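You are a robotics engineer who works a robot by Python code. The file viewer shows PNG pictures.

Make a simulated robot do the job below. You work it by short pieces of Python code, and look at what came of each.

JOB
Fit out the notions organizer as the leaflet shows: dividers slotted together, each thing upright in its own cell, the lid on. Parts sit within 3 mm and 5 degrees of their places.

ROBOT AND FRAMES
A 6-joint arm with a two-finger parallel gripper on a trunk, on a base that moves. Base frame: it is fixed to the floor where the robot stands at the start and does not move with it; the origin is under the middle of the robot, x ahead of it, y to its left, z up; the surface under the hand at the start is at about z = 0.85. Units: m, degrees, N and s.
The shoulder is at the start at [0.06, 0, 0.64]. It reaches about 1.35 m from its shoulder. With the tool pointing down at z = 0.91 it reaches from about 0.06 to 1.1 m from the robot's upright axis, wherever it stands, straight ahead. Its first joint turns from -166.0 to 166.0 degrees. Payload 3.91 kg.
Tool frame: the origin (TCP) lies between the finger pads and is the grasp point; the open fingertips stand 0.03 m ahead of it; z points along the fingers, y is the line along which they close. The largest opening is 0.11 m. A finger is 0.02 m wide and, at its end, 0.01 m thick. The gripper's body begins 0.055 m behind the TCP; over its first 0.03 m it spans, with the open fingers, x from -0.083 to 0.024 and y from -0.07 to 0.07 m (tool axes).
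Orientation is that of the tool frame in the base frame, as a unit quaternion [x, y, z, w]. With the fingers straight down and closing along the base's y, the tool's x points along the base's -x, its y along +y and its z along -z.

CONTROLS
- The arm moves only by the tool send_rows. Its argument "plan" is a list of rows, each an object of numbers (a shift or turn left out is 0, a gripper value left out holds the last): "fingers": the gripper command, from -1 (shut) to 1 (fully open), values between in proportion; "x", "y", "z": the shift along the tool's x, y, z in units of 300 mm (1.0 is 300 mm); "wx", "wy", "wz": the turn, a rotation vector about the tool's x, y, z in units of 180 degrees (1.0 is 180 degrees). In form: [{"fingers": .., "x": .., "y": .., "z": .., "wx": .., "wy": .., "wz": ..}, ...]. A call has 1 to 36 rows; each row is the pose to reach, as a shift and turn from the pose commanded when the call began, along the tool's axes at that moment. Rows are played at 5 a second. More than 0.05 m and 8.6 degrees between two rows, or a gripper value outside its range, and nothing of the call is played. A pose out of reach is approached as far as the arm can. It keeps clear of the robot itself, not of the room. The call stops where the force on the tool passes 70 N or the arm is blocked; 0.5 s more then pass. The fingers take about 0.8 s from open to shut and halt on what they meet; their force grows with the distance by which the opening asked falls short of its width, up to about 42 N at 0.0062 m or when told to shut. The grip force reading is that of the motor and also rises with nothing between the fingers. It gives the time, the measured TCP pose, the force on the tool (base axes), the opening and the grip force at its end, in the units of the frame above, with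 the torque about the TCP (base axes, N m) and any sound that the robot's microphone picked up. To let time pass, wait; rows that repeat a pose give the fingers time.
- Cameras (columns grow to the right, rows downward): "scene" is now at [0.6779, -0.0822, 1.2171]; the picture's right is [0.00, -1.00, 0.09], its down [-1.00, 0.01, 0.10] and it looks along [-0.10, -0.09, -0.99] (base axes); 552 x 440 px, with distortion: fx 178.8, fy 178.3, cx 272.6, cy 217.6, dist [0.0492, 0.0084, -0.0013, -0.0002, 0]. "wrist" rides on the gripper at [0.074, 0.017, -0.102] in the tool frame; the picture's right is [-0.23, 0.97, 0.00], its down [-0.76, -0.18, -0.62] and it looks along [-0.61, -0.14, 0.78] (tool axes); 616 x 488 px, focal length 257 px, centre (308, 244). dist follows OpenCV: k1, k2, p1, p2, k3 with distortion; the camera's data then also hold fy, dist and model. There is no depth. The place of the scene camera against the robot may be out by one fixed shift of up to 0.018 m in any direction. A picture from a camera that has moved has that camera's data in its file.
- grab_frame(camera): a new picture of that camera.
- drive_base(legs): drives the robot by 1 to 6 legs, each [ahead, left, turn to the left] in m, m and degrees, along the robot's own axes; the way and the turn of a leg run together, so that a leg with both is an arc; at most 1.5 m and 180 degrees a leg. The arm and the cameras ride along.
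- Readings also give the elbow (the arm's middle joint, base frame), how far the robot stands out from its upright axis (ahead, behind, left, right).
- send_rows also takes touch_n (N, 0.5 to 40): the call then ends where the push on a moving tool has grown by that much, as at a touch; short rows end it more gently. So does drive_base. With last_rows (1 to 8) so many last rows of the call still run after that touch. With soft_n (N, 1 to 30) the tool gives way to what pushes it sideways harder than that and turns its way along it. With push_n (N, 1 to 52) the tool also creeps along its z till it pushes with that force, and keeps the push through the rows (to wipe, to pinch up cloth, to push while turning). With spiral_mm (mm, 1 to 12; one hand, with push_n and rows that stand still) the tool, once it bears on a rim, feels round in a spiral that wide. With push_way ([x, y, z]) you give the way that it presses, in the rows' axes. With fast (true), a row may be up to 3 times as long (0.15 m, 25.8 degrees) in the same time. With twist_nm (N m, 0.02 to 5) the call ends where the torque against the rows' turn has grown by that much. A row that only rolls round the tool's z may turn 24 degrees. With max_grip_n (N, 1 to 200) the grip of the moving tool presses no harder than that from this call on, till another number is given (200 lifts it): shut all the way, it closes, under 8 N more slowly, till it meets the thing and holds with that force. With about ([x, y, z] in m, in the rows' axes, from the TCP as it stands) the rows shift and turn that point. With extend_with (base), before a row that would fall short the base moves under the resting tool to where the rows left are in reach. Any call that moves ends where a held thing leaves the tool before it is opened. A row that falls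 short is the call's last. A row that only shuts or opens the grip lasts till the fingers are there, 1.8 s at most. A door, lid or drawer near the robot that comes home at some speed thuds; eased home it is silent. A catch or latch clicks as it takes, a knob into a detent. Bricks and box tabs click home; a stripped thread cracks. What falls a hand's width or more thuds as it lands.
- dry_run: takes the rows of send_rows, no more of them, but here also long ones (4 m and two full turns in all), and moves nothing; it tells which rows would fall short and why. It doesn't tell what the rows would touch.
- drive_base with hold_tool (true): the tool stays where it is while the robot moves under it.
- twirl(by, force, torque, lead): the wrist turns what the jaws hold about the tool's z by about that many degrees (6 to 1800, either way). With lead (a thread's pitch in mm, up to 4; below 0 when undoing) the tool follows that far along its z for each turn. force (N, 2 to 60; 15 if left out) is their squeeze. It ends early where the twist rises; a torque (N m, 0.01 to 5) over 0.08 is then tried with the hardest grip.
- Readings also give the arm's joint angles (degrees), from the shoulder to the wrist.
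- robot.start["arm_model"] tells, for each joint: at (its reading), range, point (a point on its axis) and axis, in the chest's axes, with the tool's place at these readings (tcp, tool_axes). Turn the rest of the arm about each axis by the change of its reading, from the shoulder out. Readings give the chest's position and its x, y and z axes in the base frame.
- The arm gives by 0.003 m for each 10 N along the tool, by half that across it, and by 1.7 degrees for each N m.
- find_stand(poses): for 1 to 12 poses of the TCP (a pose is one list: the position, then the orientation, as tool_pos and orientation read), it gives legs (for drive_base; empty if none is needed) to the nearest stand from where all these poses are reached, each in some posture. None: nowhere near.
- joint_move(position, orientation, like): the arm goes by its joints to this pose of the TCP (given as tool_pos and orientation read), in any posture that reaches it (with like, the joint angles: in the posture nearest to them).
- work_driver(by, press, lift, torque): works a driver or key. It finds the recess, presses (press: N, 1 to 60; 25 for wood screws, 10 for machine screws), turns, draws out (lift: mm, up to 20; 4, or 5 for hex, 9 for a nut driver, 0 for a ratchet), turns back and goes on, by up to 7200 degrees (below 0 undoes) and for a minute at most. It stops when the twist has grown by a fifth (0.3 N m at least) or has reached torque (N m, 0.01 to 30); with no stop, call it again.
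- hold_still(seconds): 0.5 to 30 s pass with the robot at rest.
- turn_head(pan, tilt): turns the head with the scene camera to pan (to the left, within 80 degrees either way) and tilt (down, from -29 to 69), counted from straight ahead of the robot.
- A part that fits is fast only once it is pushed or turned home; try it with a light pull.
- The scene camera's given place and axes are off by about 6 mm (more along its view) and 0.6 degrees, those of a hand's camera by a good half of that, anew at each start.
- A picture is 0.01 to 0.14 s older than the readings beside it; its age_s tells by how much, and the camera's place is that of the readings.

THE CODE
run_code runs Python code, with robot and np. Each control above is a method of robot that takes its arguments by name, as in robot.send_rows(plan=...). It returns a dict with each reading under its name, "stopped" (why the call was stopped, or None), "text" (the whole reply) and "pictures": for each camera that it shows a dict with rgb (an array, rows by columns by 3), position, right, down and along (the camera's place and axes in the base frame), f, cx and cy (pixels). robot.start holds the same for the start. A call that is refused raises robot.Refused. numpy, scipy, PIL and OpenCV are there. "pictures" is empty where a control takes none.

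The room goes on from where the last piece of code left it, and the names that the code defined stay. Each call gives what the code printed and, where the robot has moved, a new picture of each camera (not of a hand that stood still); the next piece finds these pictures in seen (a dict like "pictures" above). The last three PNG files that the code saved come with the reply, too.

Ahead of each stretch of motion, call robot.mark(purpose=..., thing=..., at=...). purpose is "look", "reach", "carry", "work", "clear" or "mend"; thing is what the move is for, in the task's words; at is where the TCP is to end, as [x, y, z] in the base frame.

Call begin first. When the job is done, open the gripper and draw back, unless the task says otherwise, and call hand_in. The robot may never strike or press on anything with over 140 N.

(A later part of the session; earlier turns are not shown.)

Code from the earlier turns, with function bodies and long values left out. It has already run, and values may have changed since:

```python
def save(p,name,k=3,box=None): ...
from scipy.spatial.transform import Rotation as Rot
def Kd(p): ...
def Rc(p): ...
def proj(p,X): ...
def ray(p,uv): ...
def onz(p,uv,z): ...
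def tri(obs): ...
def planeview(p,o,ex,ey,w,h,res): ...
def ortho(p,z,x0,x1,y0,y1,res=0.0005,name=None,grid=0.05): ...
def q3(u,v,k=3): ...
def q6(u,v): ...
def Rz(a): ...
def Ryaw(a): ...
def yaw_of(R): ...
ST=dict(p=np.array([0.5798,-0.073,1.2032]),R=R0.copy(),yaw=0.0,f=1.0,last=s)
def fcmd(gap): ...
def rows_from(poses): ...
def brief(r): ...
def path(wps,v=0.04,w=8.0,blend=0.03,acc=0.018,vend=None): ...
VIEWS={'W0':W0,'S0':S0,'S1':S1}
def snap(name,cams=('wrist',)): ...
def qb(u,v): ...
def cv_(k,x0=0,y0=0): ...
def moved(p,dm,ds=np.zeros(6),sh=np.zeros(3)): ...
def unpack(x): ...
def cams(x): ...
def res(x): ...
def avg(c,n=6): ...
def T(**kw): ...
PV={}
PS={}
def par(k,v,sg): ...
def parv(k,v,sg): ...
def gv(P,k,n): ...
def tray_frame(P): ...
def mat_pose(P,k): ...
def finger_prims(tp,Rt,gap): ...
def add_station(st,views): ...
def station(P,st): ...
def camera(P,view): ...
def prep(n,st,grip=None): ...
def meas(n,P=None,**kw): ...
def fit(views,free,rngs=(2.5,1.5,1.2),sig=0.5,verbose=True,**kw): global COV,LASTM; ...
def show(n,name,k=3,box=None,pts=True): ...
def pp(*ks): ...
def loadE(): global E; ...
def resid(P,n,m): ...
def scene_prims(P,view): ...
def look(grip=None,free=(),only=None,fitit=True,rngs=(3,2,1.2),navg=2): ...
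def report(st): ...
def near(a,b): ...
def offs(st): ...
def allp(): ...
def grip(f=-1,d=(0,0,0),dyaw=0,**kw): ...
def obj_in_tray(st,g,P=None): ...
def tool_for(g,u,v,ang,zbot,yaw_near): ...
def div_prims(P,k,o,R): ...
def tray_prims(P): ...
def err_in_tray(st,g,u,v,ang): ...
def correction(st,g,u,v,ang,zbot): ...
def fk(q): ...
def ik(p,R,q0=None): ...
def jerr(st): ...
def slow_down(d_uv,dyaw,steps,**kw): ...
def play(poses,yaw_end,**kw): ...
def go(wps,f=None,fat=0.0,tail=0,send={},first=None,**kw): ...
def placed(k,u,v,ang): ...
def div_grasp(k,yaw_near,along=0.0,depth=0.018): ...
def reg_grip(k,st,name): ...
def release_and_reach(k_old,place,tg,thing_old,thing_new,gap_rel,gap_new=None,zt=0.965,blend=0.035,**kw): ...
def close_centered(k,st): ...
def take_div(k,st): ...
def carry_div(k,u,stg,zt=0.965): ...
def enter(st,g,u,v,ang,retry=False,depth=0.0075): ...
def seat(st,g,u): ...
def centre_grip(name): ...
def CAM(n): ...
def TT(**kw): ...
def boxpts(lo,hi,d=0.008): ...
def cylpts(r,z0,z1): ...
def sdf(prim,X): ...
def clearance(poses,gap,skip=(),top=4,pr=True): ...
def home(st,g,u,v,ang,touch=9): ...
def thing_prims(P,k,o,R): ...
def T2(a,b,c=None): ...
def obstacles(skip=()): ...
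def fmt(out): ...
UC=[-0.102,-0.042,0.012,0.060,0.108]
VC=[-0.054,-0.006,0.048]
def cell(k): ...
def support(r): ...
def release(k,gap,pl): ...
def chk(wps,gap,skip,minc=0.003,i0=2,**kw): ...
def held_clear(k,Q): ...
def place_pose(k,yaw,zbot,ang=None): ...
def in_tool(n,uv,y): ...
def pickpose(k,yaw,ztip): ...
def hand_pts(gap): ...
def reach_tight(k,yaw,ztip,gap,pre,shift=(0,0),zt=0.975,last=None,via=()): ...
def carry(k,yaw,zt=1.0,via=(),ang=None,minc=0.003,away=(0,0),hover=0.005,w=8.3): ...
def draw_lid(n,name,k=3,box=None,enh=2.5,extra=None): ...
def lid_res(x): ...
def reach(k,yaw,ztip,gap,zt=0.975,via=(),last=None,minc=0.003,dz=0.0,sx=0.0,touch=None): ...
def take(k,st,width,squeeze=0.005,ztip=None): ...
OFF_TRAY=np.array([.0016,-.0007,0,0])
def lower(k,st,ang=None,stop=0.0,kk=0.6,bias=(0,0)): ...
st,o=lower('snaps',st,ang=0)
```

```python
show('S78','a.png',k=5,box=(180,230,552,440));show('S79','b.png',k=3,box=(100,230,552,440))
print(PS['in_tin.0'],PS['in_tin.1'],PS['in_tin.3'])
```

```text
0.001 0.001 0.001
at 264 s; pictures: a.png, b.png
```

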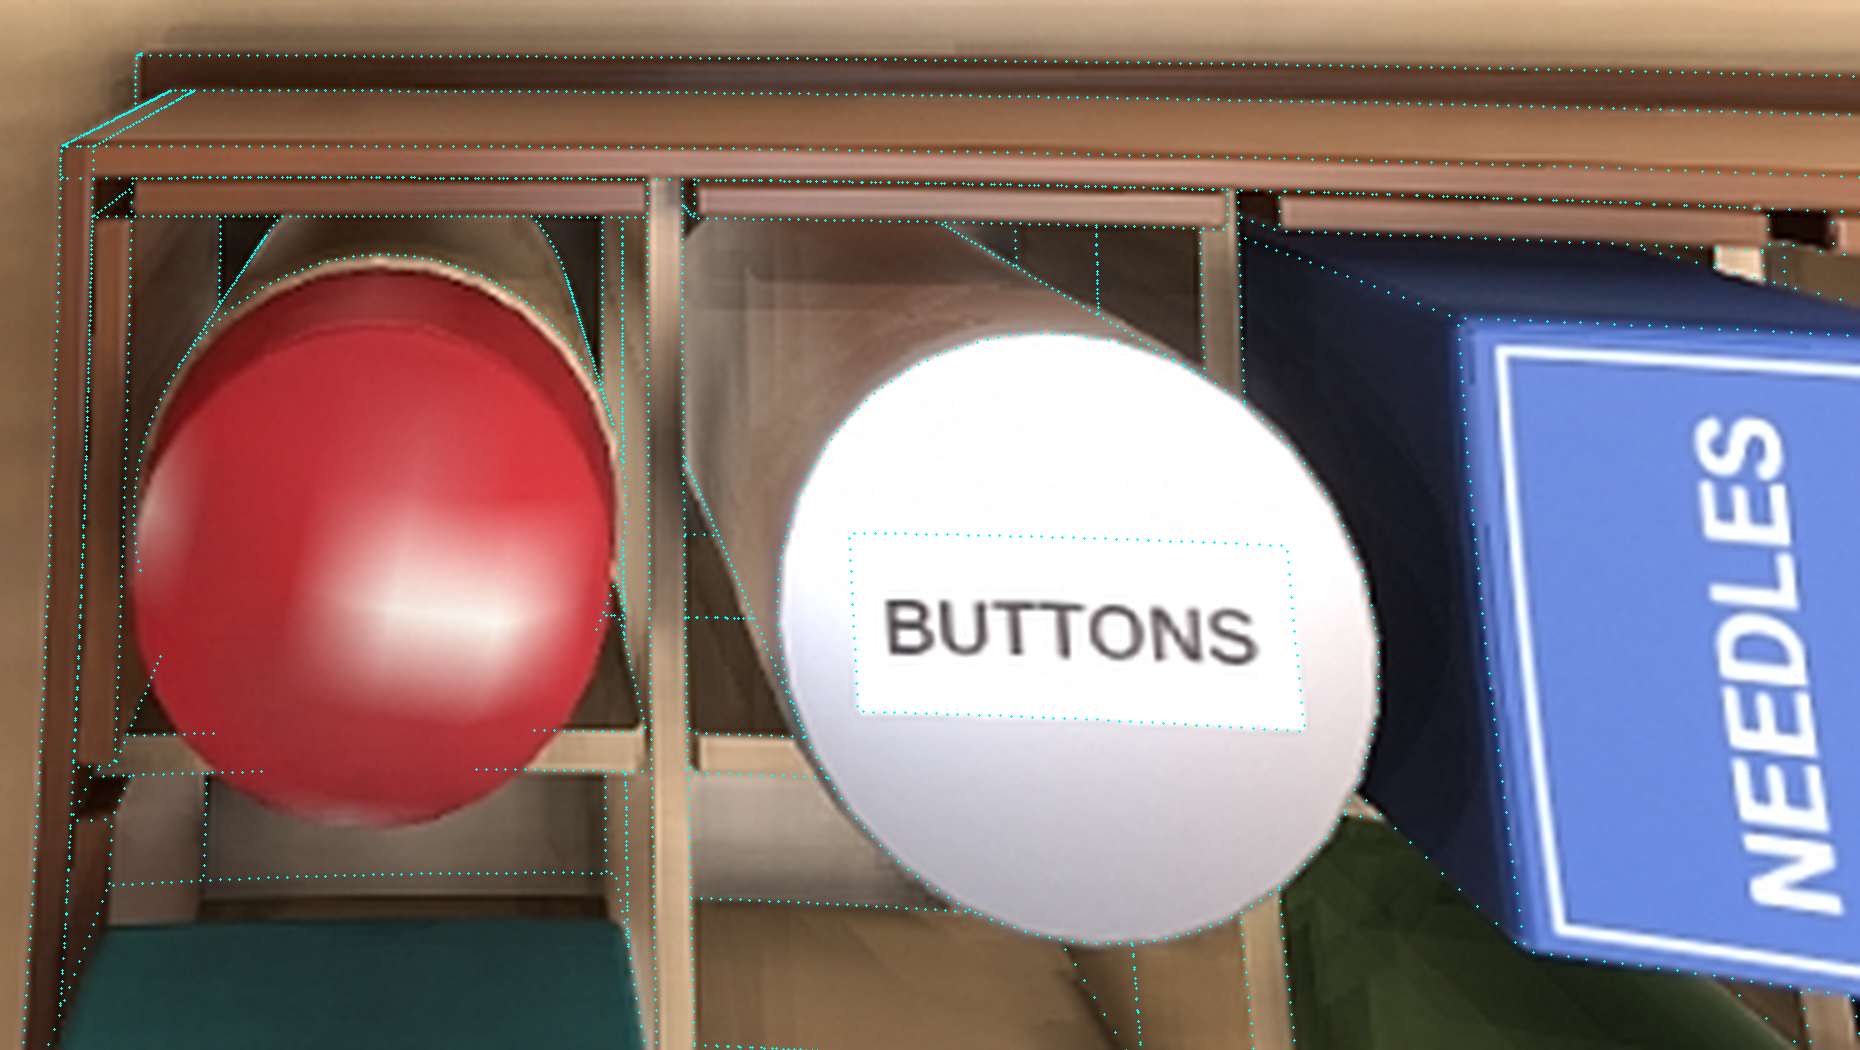

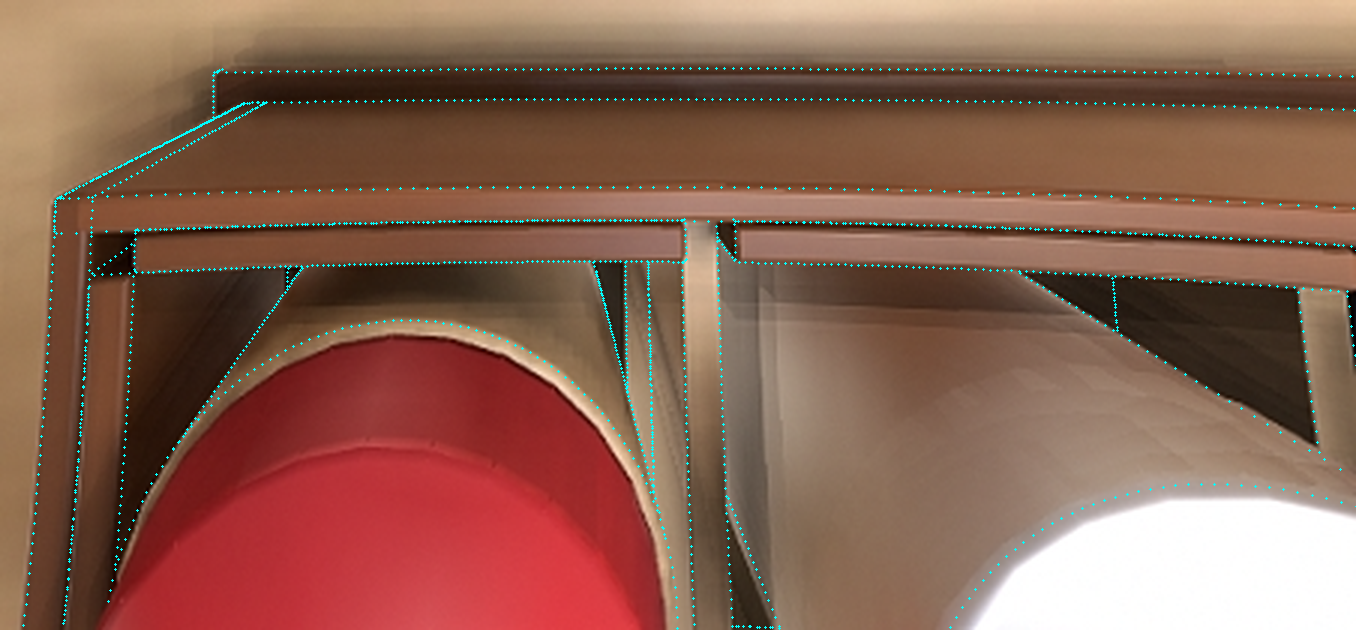

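```python
PS['in_tin.0']=PS['in_tin.1']=PS['in_tin.3']=0.003
keep=dict(PV)
for views in (['S78'],['S78','S79'],['S78','S79','W78','W79']):
    PV.update(keep);fit(views,['in_tin'],rngs=(5,4,3,2,1.5));print(views,(gv(PV,'in_tin',4)-[UC[1],VC[2],0,0])*[1e3,1e3,1,1e3])
PV.update(keep)
show('S79','b.png',k=3,box=(100,230,552,440))
print(VIEWS['S79'].keys())
```

```text
{'S78': (937, 0.41)}
['S78'] [ 0.8827 -2.4136  1.2445 -0.967 ]
{'S78': (938, 0.41), 'S79': (575, 0.4)}
['S78', 'S79'] [ 0.809  -2.3213  1.2119 -0.8683]
{'S78': (932, 0.43), 'S79': (574, 0.39), 'W78': (1831, 0.24), 'W79': (1709, 0.27)}
['S78', 'S79', 'W78', 'W79'] [-0.3007 -1.5777  1.2655  0.1971]
dict_keys(['position', 'right', 'down', 'along', 'f', 'cx', 'cy', 'fy', 'dist', 'model', 'age_s', 'rgb', 'tool_pos', 'quat', 'gap', 'avg', 'name', 'st', 'where', 'grip', 'img'])
at 264 s; pictures: b.png
```

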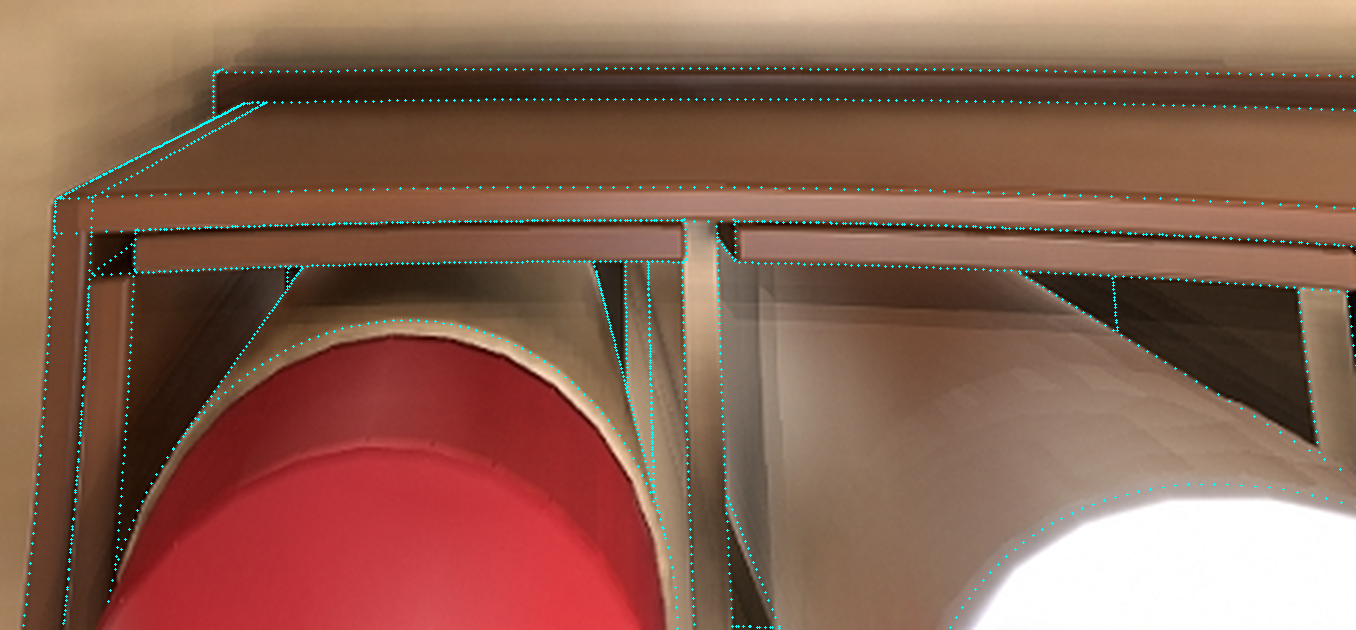

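```python
release('snaps',0.061,(o[0],o[1],0))
st=reach('pins',-22.4,0.0392,0.062,zt=0.975,last='snaps')
show('W'+st,'a.png',k=2)
```

```text
t 264.1 pos [0.4991, 0.2675, 0.9272] yaw -3.09 zaxis [-0.0041 -0.0019 -1.    ] F [0.3, -0.2, -0.8] T [-0.04, 0.04, 0.01] gap 0.061 grip 0.0 stopped None
   ['mean force: [-0.27, -0.38, 0.5]', "joints allow a turn about the tool's z of: [130.0, -200.0]"]
   path 21 rows; finger/lid:11 finger/purple:33 finger/green:33 finger/blue:34
t 269.4 pos [0.4831, -0.4632, 0.9252] yaw -22.15 zaxis [-0.0016  0.0023 -1.    ] F [-0.4, 0.3, 0.3] T [-0.02, 0.02, 0.0] gap 0.0622 grip 0.0 stopped None
   ["joints allow a turn about the tool's z of: [190.0, -140.0]"]
   stands out of TCP (np.float64(-22.1), 0.1274, 0.0622)
{'W80': (280, 0.15), 'S80': (141, 0.1)}
station 80 actual [ 0.484  -0.4646  0.9256] yaw -22.17 z-axis [-0.0018 -0.0002 -1.    ] | cmd-actual [2.1172 1.4993 1.312 ] -0.23 | vs reading [ 1.0594 -0.7739  0.227 ]
   thing in tool mm [ 0.1975  1.932  73.0867]
at 269 s; pictures: scene, wrist, a.png
```

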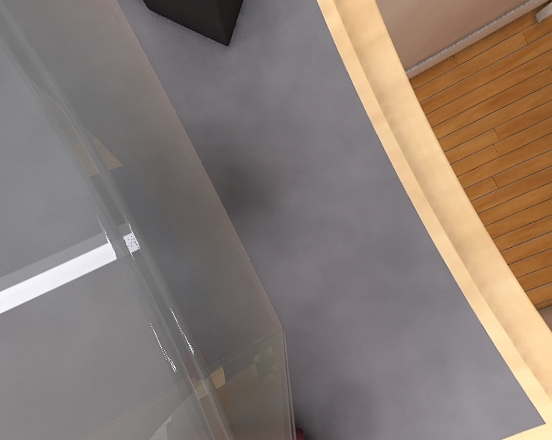

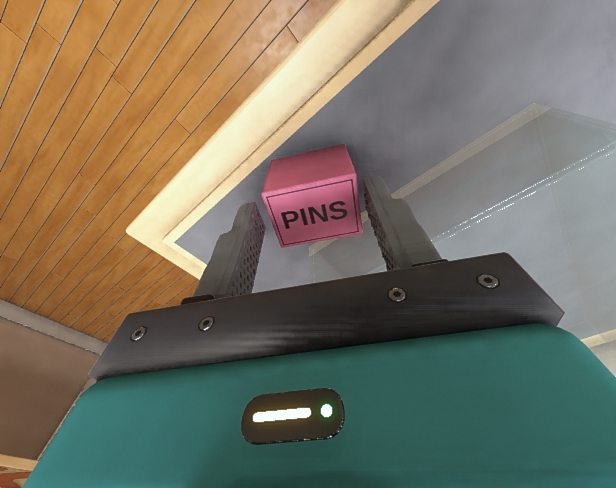

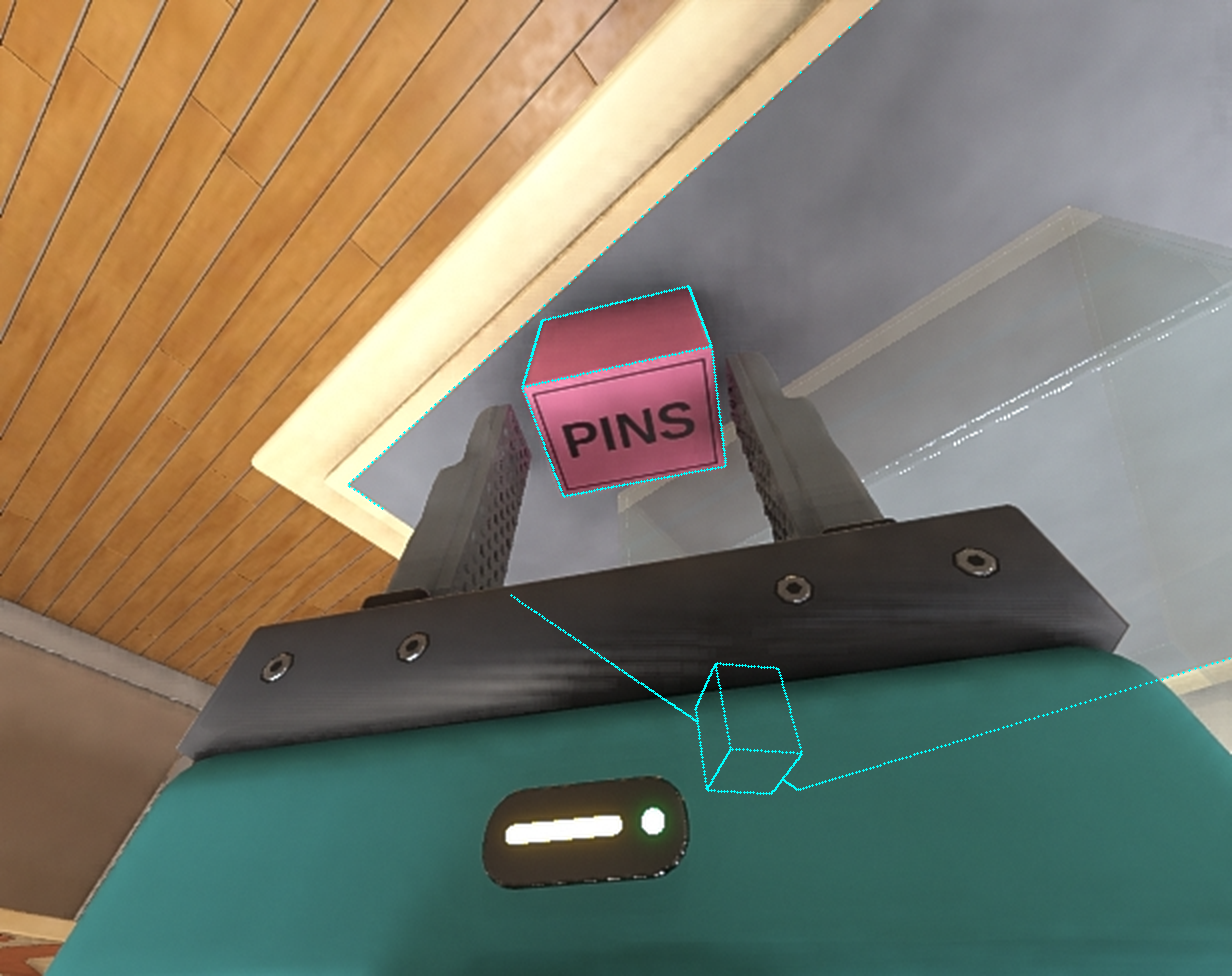

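```python
take('pins',st,PV['bl'],ztip=0.039)
tg=place_pose('pins',177.4,PV['zf'],180);print(tg)
p=ST['p'];Q=path([(p[0],p[1],1.0,ST['yaw']),(tg[0],tg[1],1.0,tg[3]),tg],w=20,v=0.1,acc=0.1)
d=robot.dry_run(plan=rows_from([(q[:3],Ryaw(q[3]),None) for q in Q]));print(d['text'][:300])
```

```text
thing in tool mm [ 0.1975  1.932  73.0867]
t 270.7 pos [0.4847, -0.4621, 0.9273] yaw -22.60 zaxis [-0.0039  0.0008 -1.    ] F [0.0, 0.9, 1.1] T [-0.01, -0.03, 0.04] gap 0.049 grip 24.3 stopped None
   ['mean force: [0.07, -0.02, 0.2]', "joints allow a turn about the tool's z of: [190.0, -140.0]"]
[  0.4508   0.27     0.9271 177.3672]
would fall short: row 10, 11, 12 (row 10: joint 6 at its end (1 is at the shoulder); short by 0.014 m and 55.0 degrees; another posture of the arm reaches the last pose; with extend_with the robot looks for a place from which the rows are in reach)
at 271 s; pictures: scene, wrist
```

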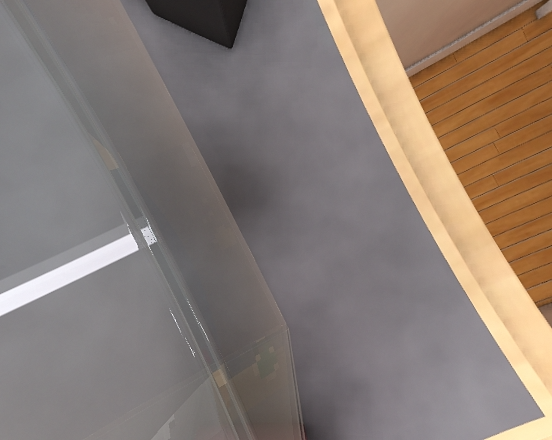

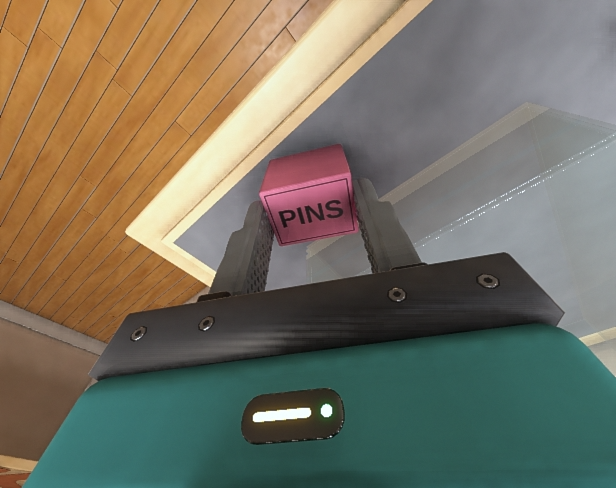

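```python
rows=rows_from([(q[:3],Ryaw(q[3]),None) for q in Q]);print([round(r['wz'],2) for r in rows])
for r_,q in zip(rows,Q): r_['wx']=0;r_['wy']=0;r_['wz']=-(q[3]-ST['yaw'])/180
print([round(r['wz'],2) for r in rows])
try: print(robot.dry_run(plan=rows)['text'][:300])
except Exception as e: print(e)
```

```text
[-0.04, -0.15, -0.26, -0.36, -0.47, -0.58, -0.68, -0.79, -0.9, 1.0, 0.89, 0.89]
[np.float64(-0.04), np.float64(-0.15), np.float64(-0.26), np.float64(-0.36), np.float64(-0.47), np.float64(-0.58), np.float64(-0.68), np.float64(-0.79), np.float64(-0.9), np.float64(-1.0), np.float64(-1.11), np.float64(-1.11)]
every row is in reach
at 271 s; pictures: scene, wrist
```

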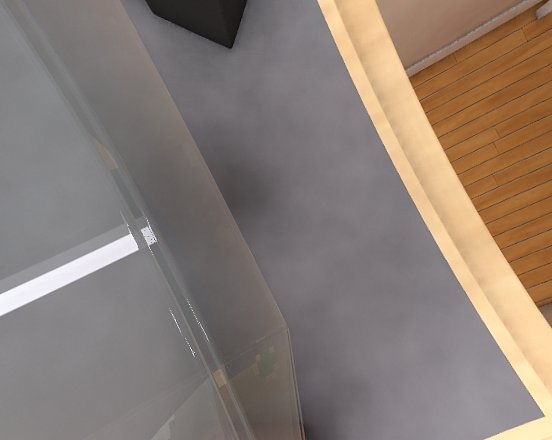

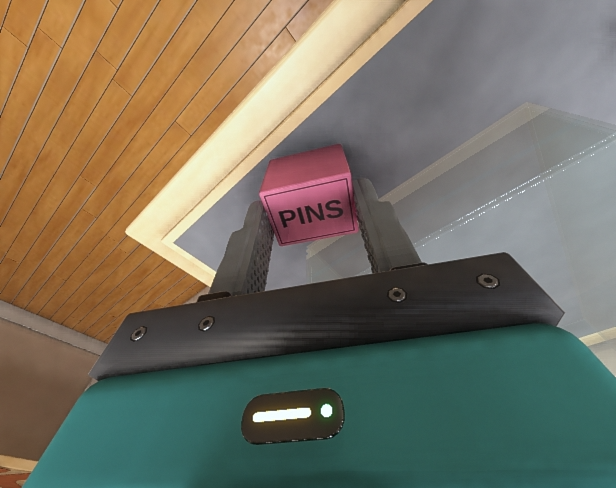

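```python
def rows_from(poses):
    rows=[];wp=np.zeros(3)
    for p,R,f in poses:
        d=ST['R'].T@(np.array(p)-ST['p'])/0.3
        w=Rot.from_matrix(ST['R'].T@R).as_rotvec()/np.pi
        n=np.linalg.norm(w)
        if n>1e-6:
            w2=w-2*w/n
            if np.linalg.norm(w2-wp)<np.linalg.norm(w-wp): w=w2
        wp=w
        row=dict(x=float(d[0]),y=float(d[1]),z=float(d[2]),wx=float(w[0]),wy=float(w[1]),wz=float(w[2]))
        if f is not None: row['fingers']=float(f)
        rows.append(row)
    return rows
st=carry('pins',177.4,zt=1.0,ang=180,away=(-0.004,0))
show('W'+st,'a.png',k=2)
for k in ['tin','snaps','cush']: pp('in_'+k)
```

```text
path 30 rows; finger/lid:18 finger/snaps:35 finger/tray:44 finger/d4:48
   held clears [('tray', np.float64(6.2)), ('snaps', np.float64(8.1)), ('l2', np.float64(9.0)), ('d4', np.float64(9.7))]
t 277.7 pos [0.4501, 0.269, 0.9675] yaw 177.14 zaxis [ 0.     0.002 -1.   ] F [-0.2, -0.3, -1.0] T [-0.02, 0.0, -0.01] gap 0.049 grip 24.0 stopped None
   ["joints allow a turn about the tool's z of: [310.0, -30.0]"]
{'W81': (1483, 0.23), 'S81': (504, 0.52)}
station 81 actual [0.4496 0.2694 0.9667] yaw 177.19 z-axis [-0.0002  0.003  -1.    ] | cmd-actual [ 2.8044 -0.1037  1.3201] 0.17 | vs reading [ 0.0106  0.2249 -0.4483]
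g_pins 0.0001(±0.0001) 0.0005(±0.0001) 0.0745(±0.0001) 0.0051(±0.0032) -0.0168(±0.0021) 0.0037(±0.0026)
in tray: du 0.94 dv -1.34 mm  dyaw -0.39  bottom 40.0 mm over floor (rim 35.9) tilt [0.47 0.98]
in_tin -0.0403(±0.0005) 0.0450(±0.0001) -0.0000(±1.0000) -0.0000(±0.0025)
in_snaps -0.1017(±0.0001) -0.0060(±0.0000) -0.7624(±0.1506) 0.0005(±0.0003)
in_cush -0.1029(±0.0001) 0.0492(±0.0001) 0.0001(±1.0000) -0.0001(±0.0010)
at 278 s; pictures: scene, wrist, a.png
```

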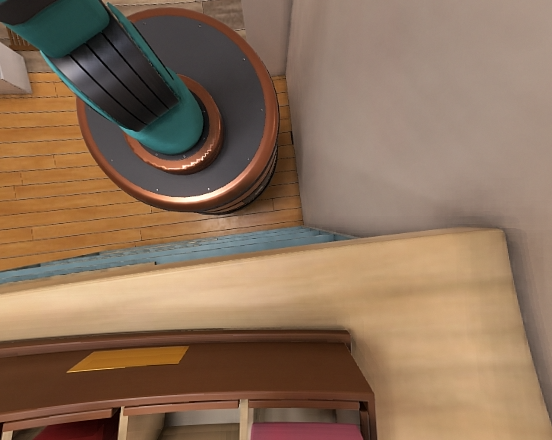

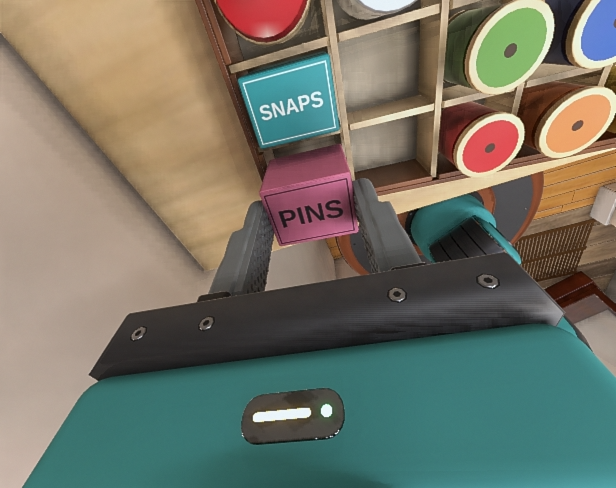

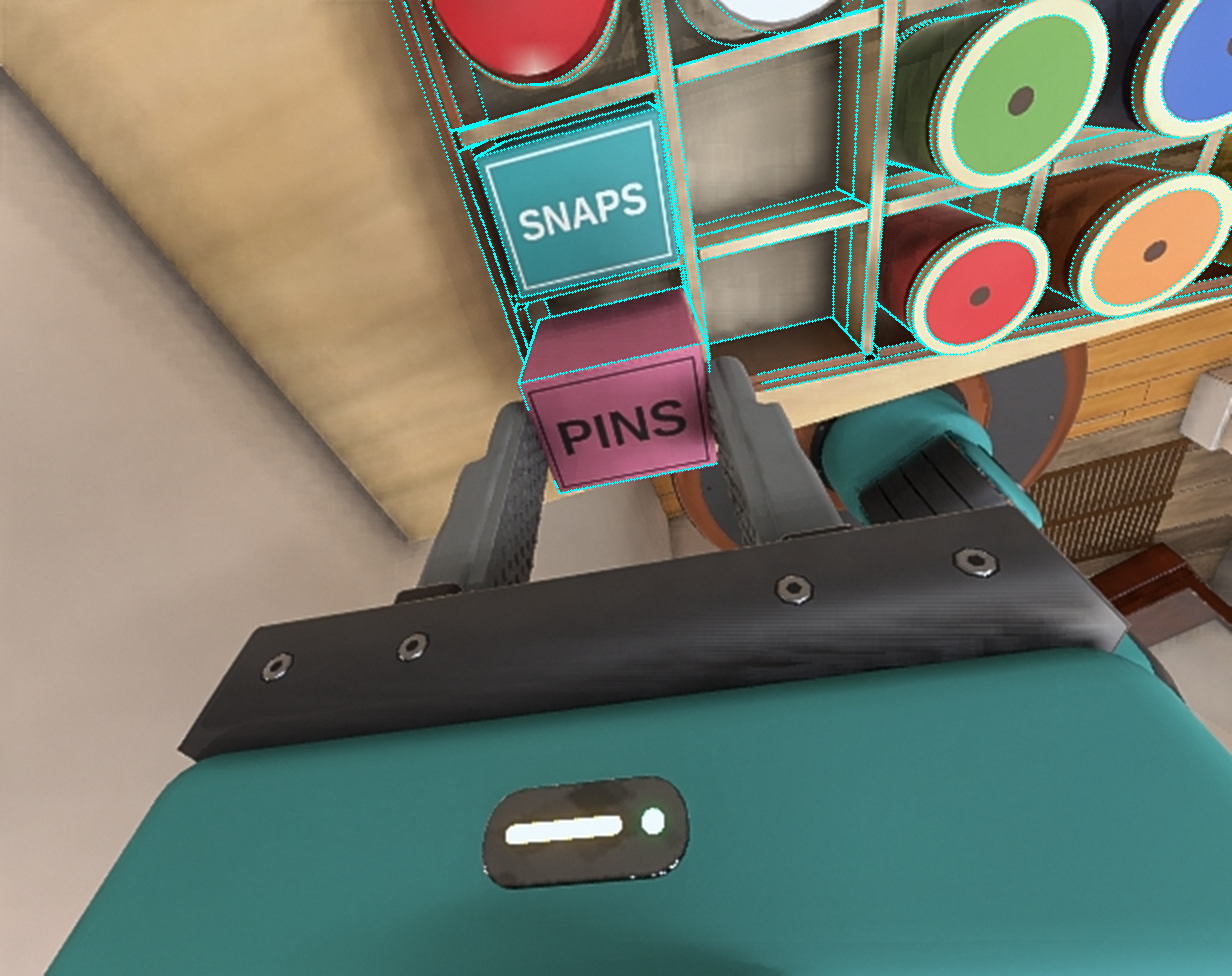

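```python
st,o=lower('pins',st,ang=180)
show('W81','a.png',k=8,box=(300,0,460,60));show('W'+st,'b.png',k=2)
```

```text
t 280.5 pos [0.4507, 0.2688, 0.9271] yaw 177.71 zaxis [-0.0019  0.004  -1.    ] F [0.1, 0.1, 1.0] T [0.07, -0.04, -0.01] gap 0.049 grip 23.7 stopped stopped in row 11: the force on the tool changed by as much as was asked; the commanded pose now lies on the row's line, as far along as the tool got
   ["joints allow a turn about the tool's z of: [310.0, -30.0]", "stopped in row 11: the force on the tool changed by as much as was asked; the commanded pose now lies on the row's line, as far along as the tool got"]
{'W82': (1249, 0.3), 'S82': (139, 0.62)}
station 82 actual [0.4506 0.2697 0.9273] yaw 177.72 z-axis [-0.0005  0.0031 -1.    ] | cmd-actual [ 2.2727  0.1639 -0.2217] 0.04 | vs reading [-0.3054  0.6455 -0.0523]
in tray: du 0.32 dv -0.34 mm  dyaw 0.18  bottom 0.8 mm over floor (rim 35.9) tilt [0.23 0.82]
at 280 s; pictures: scene, wrist, a.png, b.png
```

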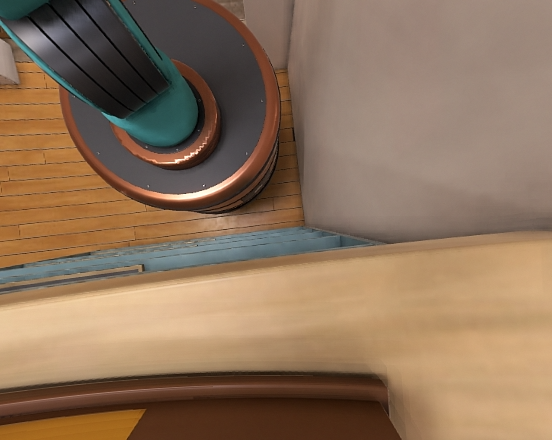

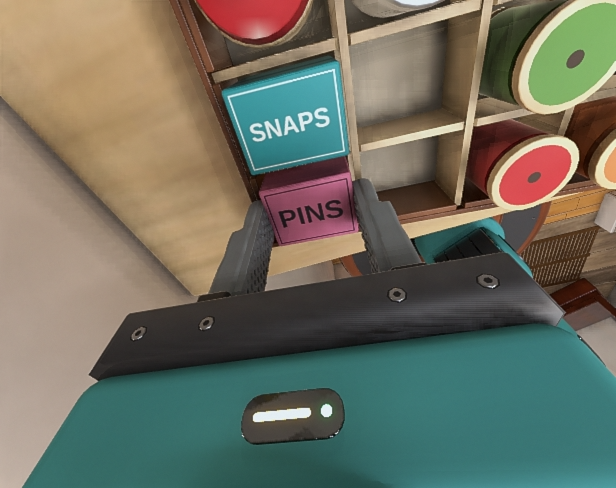

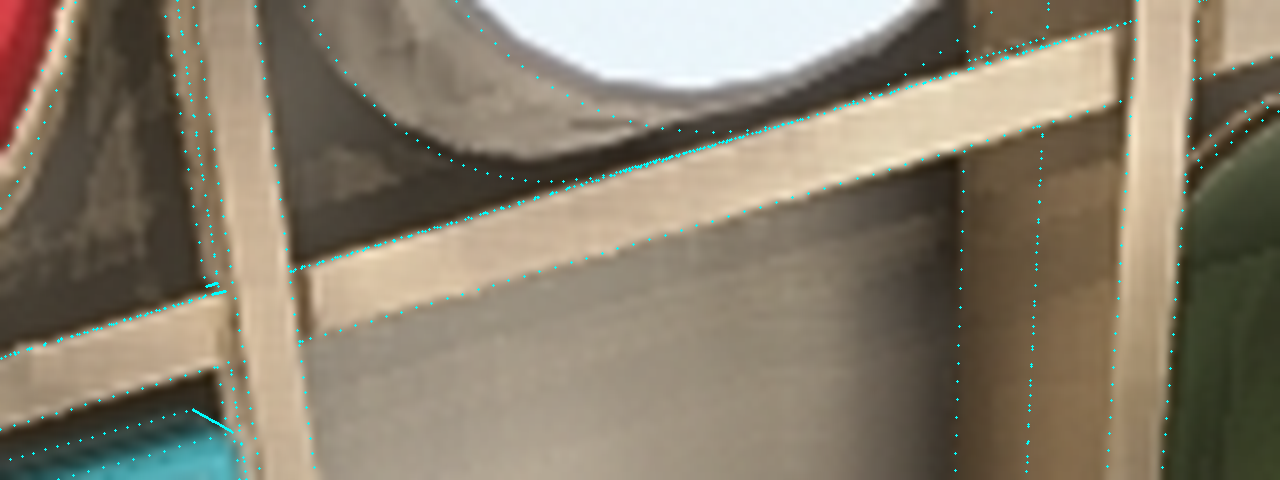

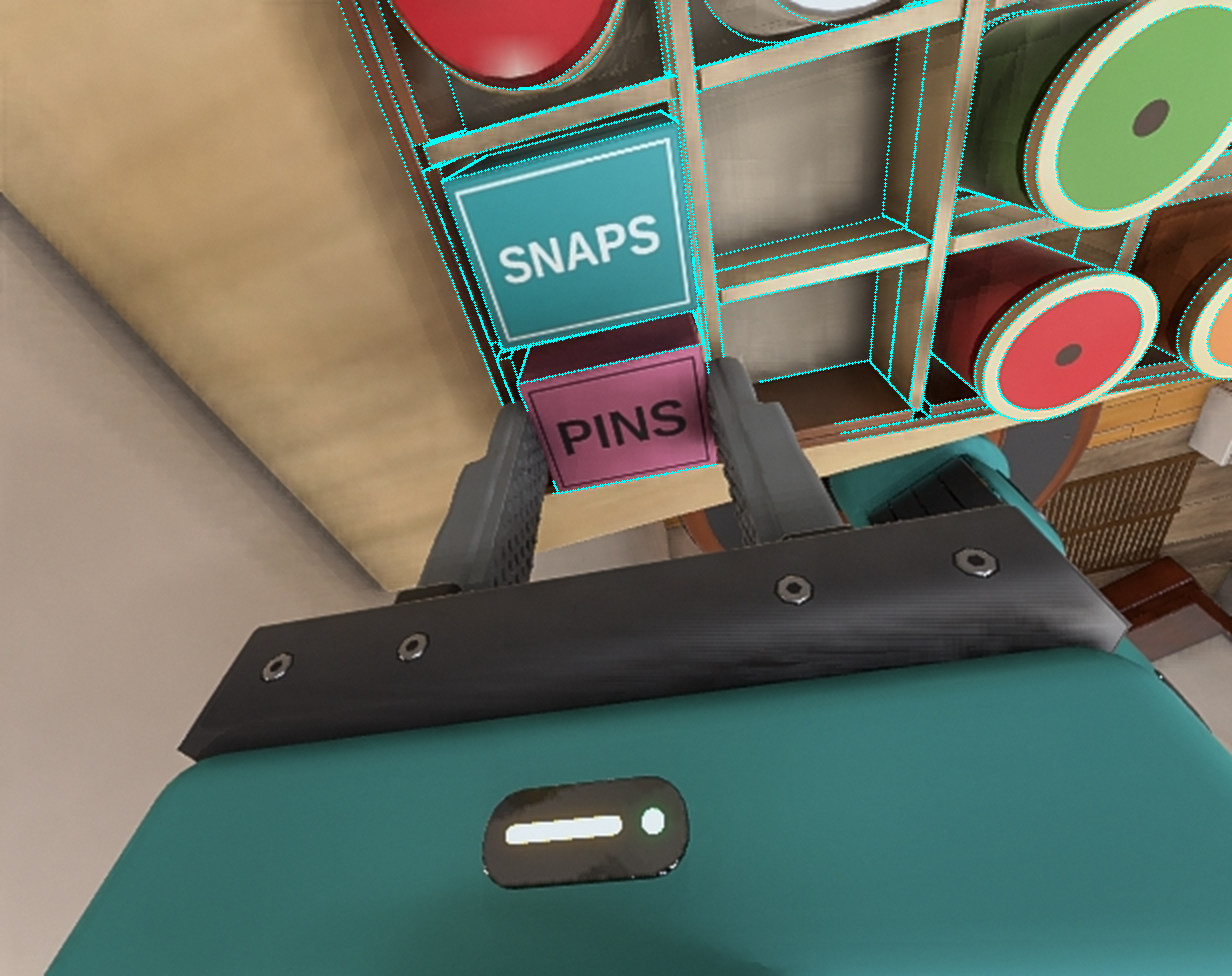

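```python
PV['in_tin.0']=-0.0415;PV['in_tin.1']=0.0466;PV['in_tin.2']=1.0;PV['in_tin.3']=0
fit(['W81','W82','S78','S79'],['in_tin'],rngs=(1.5,1.5,1.2));print((gv(PV,'in_tin',4)-[UC[1],VC[2],0,0])*[1e3,1e3,1,1e3])
show('W81','a.png',k=8,box=(300,0,460,60))
release('pins',0.061,(o[0],o[1],180))
for yaw in (91.5,):
    q=pickpose('chalk',yaw,0.039);print(yaw,end='');clearance([q+[0,0,a,0] for a in (0,0.02)],0.05,skip=['chalk'],top=6)
```

```text
{'W81': (1540, 0.24), 'W82': (1269, 0.29), 'S78': (872, 0.46), 'S79': (509, 0.38)}
[ 0.0022 -1.2099 -0.0047  0.1699]
t 281.0 pos [0.4517, 0.2713, 0.928] yaw 177.71 zaxis [-0.0019  0.004  -1.    ] F [-0.8, 0.5, -0.8] T [-0.03, 0.02, 0.02] gap 0.0612 grip 0.0 stopped None
   ['mean force: [0.0, -0.13, 0.53]', "joints allow a turn about the tool's z of: [310.0, -30.0]"]
91.5  clearance mm: [('rail', 'buttons', np.float64(10.3)), ('wrist', 'buttons', np.float64(11.6)), ('finger', 'beeswax', np.float64(12.8)), ('rail', 'picture', np.float64(18.3)), ('wrist', 'picture', np.float64(19.6)), ('head', 'buttons', np.float64(29.0))]
at 281 s; pictures: scene, wrist, a.png
```

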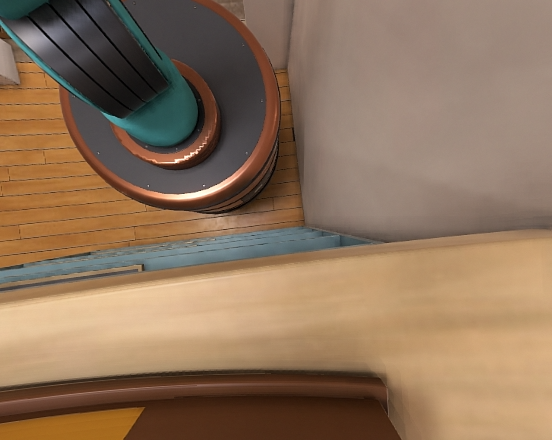

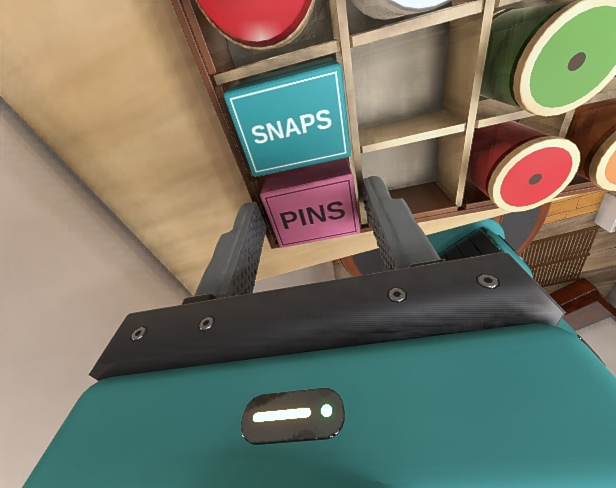

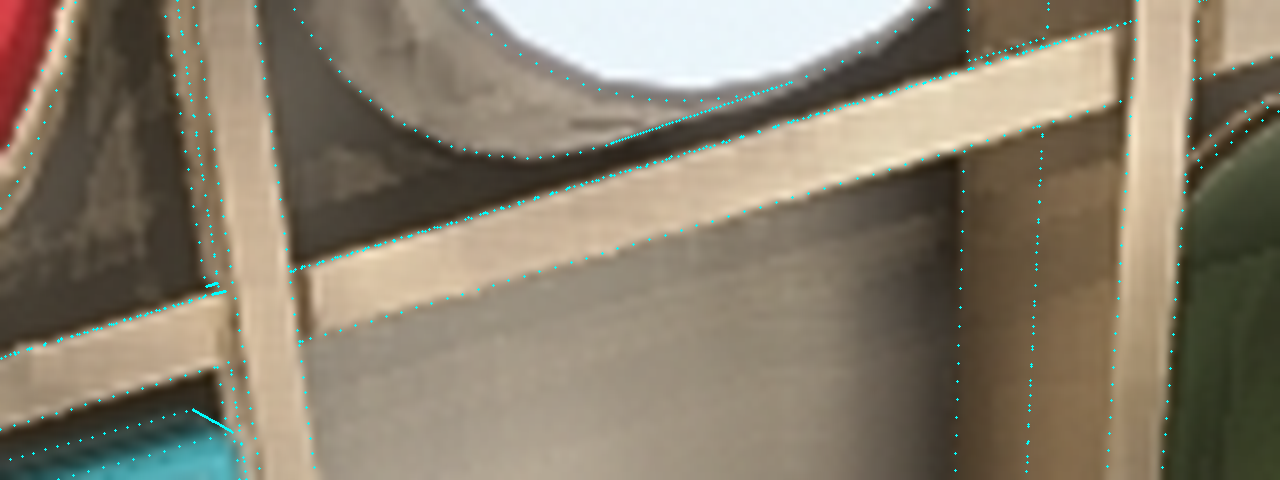

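```python
st=reach_tight('chalk',91.5,0.0395,0.051,pre=(-0.008,0,0.026),shift=(-0.001,0),zt=0.975,last='pins',via=[(0.62,-0.08,0.975,112)])
tp,Rt=station(PV,st);o,R=mat_pose(PV,'chalk');print('   thing in tool mm',Rt.T@(o-tp)*1e3,PV['chalk.2'])
show('W'+st,'a.png',k=2)
```

```text
path 19 rows; finger/beeswax:17 rail/buttons:17 wrist/buttons:19 rail/picture:25
t 285.8 pos [0.7903, -0.2357, 0.9553] yaw 91.46 zaxis [-0.0014 -0.0014 -1.    ] F [-0.3, -0.7, -0.2] T [0.01, 0.0, -0.03] gap 0.0512 grip 0.0 stopped None
   ["joints allow a turn about the tool's z of: [280.0, -60.0]"]
   stands out of TCP (np.float64(91.5), 0.0548, 0.0512)
   path 7 rows; rail/buttons:10 wrist/buttons:11 finger/beeswax:13 rail/picture:18
t 287.6 pos [0.8018, -0.2363, 0.9279] yaw 91.46 zaxis [-0.0014  0.0014 -1.    ] F [-0.3, 0.3, -0.6] T [0.03, -0.01, 0.02] gap 0.0512 grip 0.0 stopped None
   ["joints allow a turn about the tool's z of: [280.0, -60.0]"]
   stands out of TCP (np.float64(91.5), 0.0533, 0.0512)
{'W83': (405, 0.24), 'S83': (166, 0.23)}
station 83 actual [ 0.8007 -0.2348  0.9276] yaw 91.37 z-axis [-0.0013 -0.0004 -1.    ] | cmd-actual [ 1.1177 -1.3163 -0.4036] 0.13 | vs reading [-0.0082  1.2196  0.0761]
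   thing in tool mm [ 0.9075 -0.1476 75.1038] -88.09495107362933
at 288 s; pictures: scene, wrist, a.png
```

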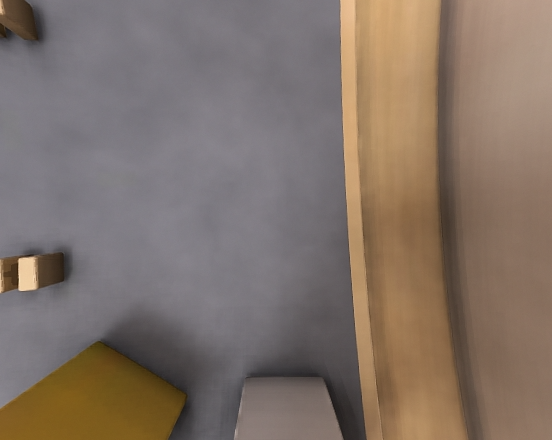

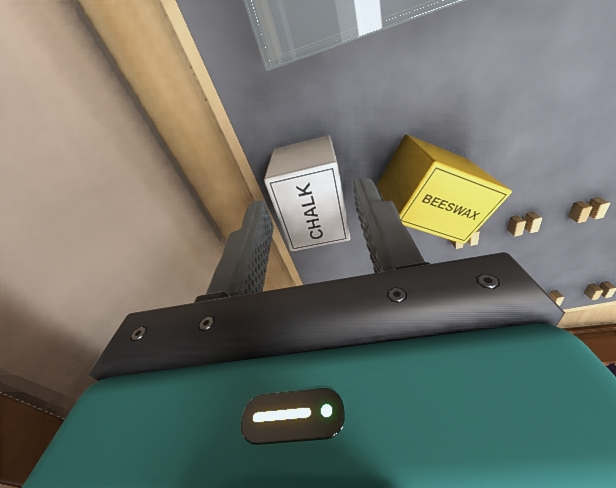

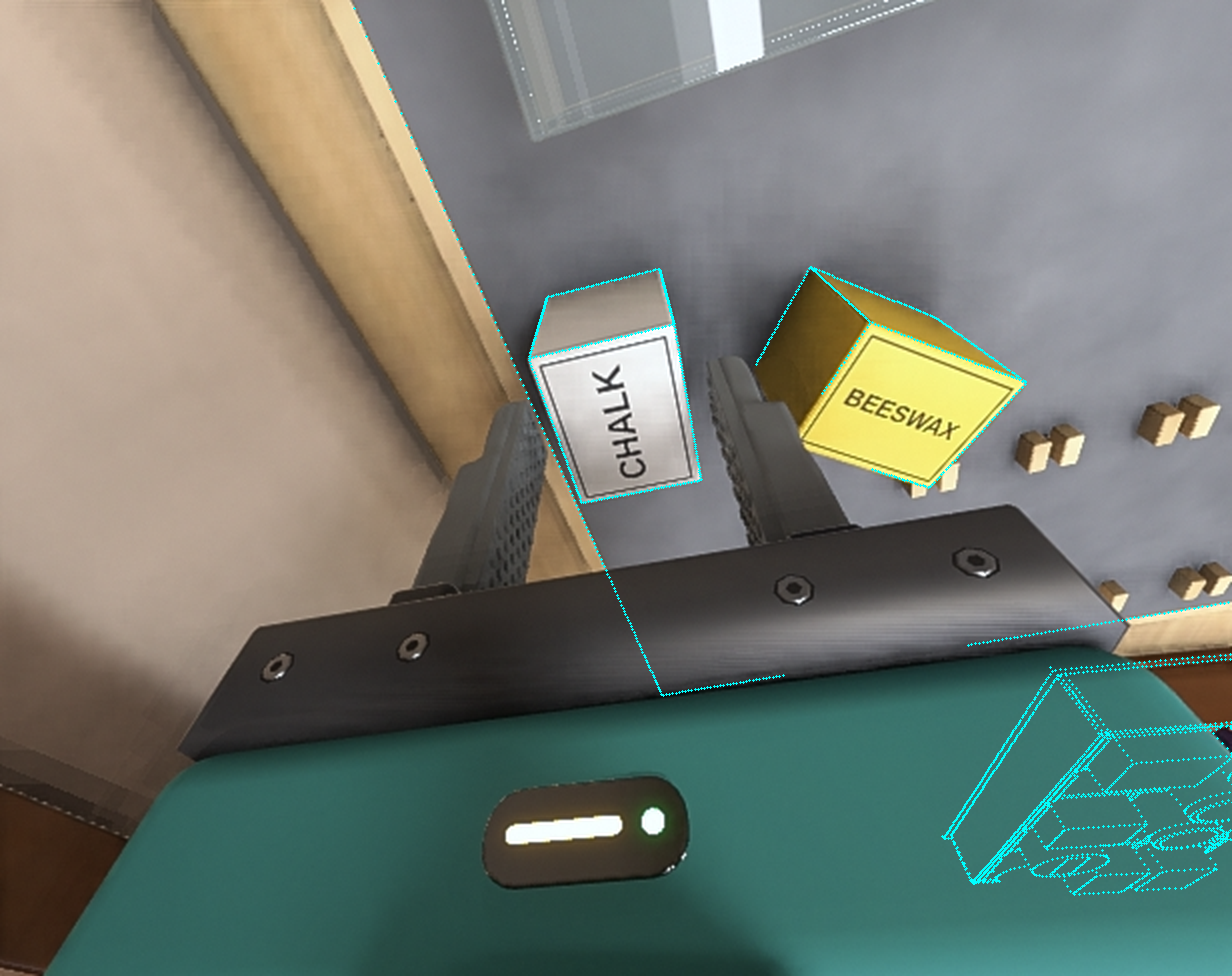

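```python
take('chalk',st,PV['bw'],ztip=0.0392)
print(place_pose('chalk',87.4,PV['zf'],0))
st=carry('chalk',87.4,zt=1.005,ang=0,away=(-0.015,0))
show('W'+st,'a.png',k=2)
for k in ['tin','snaps','pins']: pp('in_'+k)
```

```text
thing in tool mm [ 0.9075 -0.1476 75.1038]
t 288.8 pos [0.8, -0.2368, 0.9275] yaw 91.30 zaxis [-0.0043  0.0014 -1.    ] F [-0.8, 0.1, 0.1] T [-0.07, -0.02, -0.01] gap 0.0372 grip 24.3 stopped None
   ['mean force: [-0.26, 0.11, 0.25]', "joints allow a turn about the tool's z of: [280.0, -60.0]"]
[ 0.4483  0.2109  0.9272 87.3672]
   path 18 rows; rail/buttons:12 wrist/buttons:14 finger/beeswax:17 rail/picture:20
   held clears [('tray', np.float64(6.8)), ('red', np.float64(8.5)), ('l2', np.float64(9.0)), ('d3', np.float64(9.2))]
t 293.6 pos [0.4482, 0.2126, 0.9699] yaw 87.32 zaxis [ 0.0014 -0.0014 -1.    ] F [1.1, -0.5, -0.8] T [0.04, 0.04, 0.02] gap 0.0372 grip 24.7 stopped None
   ["joints allow a turn about the tool's z of: [230.0, -110.0]"]
{'W84': (1291, 0.19), 'S84': (913, 0.33)}
station 84 actual [0.4488 0.2124 0.9693] yaw 87.30 z-axis [ 0.003  -0.0006 -1.    ] | cmd-actual [ 1.1212 -2.1271 -1.1678] 0.07 | vs reading [ 0.1521  0.1381 -0.6981]
g_chalk 0.0005(±0.0001) 0.0002(±0.0001) 0.0751(±0.0001) 0.0064(±0.0031) -0.0067(±0.0018) -0.0086(±0.0024)
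in tray: du -1.82 dv 0.46 mm  dyaw 0.43  bottom 42.1 mm over floor (rim 35.9) tilt [ 0.36 -0.54]
in_tin -0.0425(±0.0001) 0.0474(±0.0001) 0.8710(±0.5382) -0.0002(±0.0001)
in_snaps -0.1017(±0.0001) -0.0061(±0.0001) -0.4517(±0.1183) 0.0003(±0.0001)
in_pins -0.1022(±0.0001) -0.0538(±0.0001) 180.3574(±0.1641) -0.0012(±0.0001)
at 294 s; pictures: scene, wrist, a.png
```

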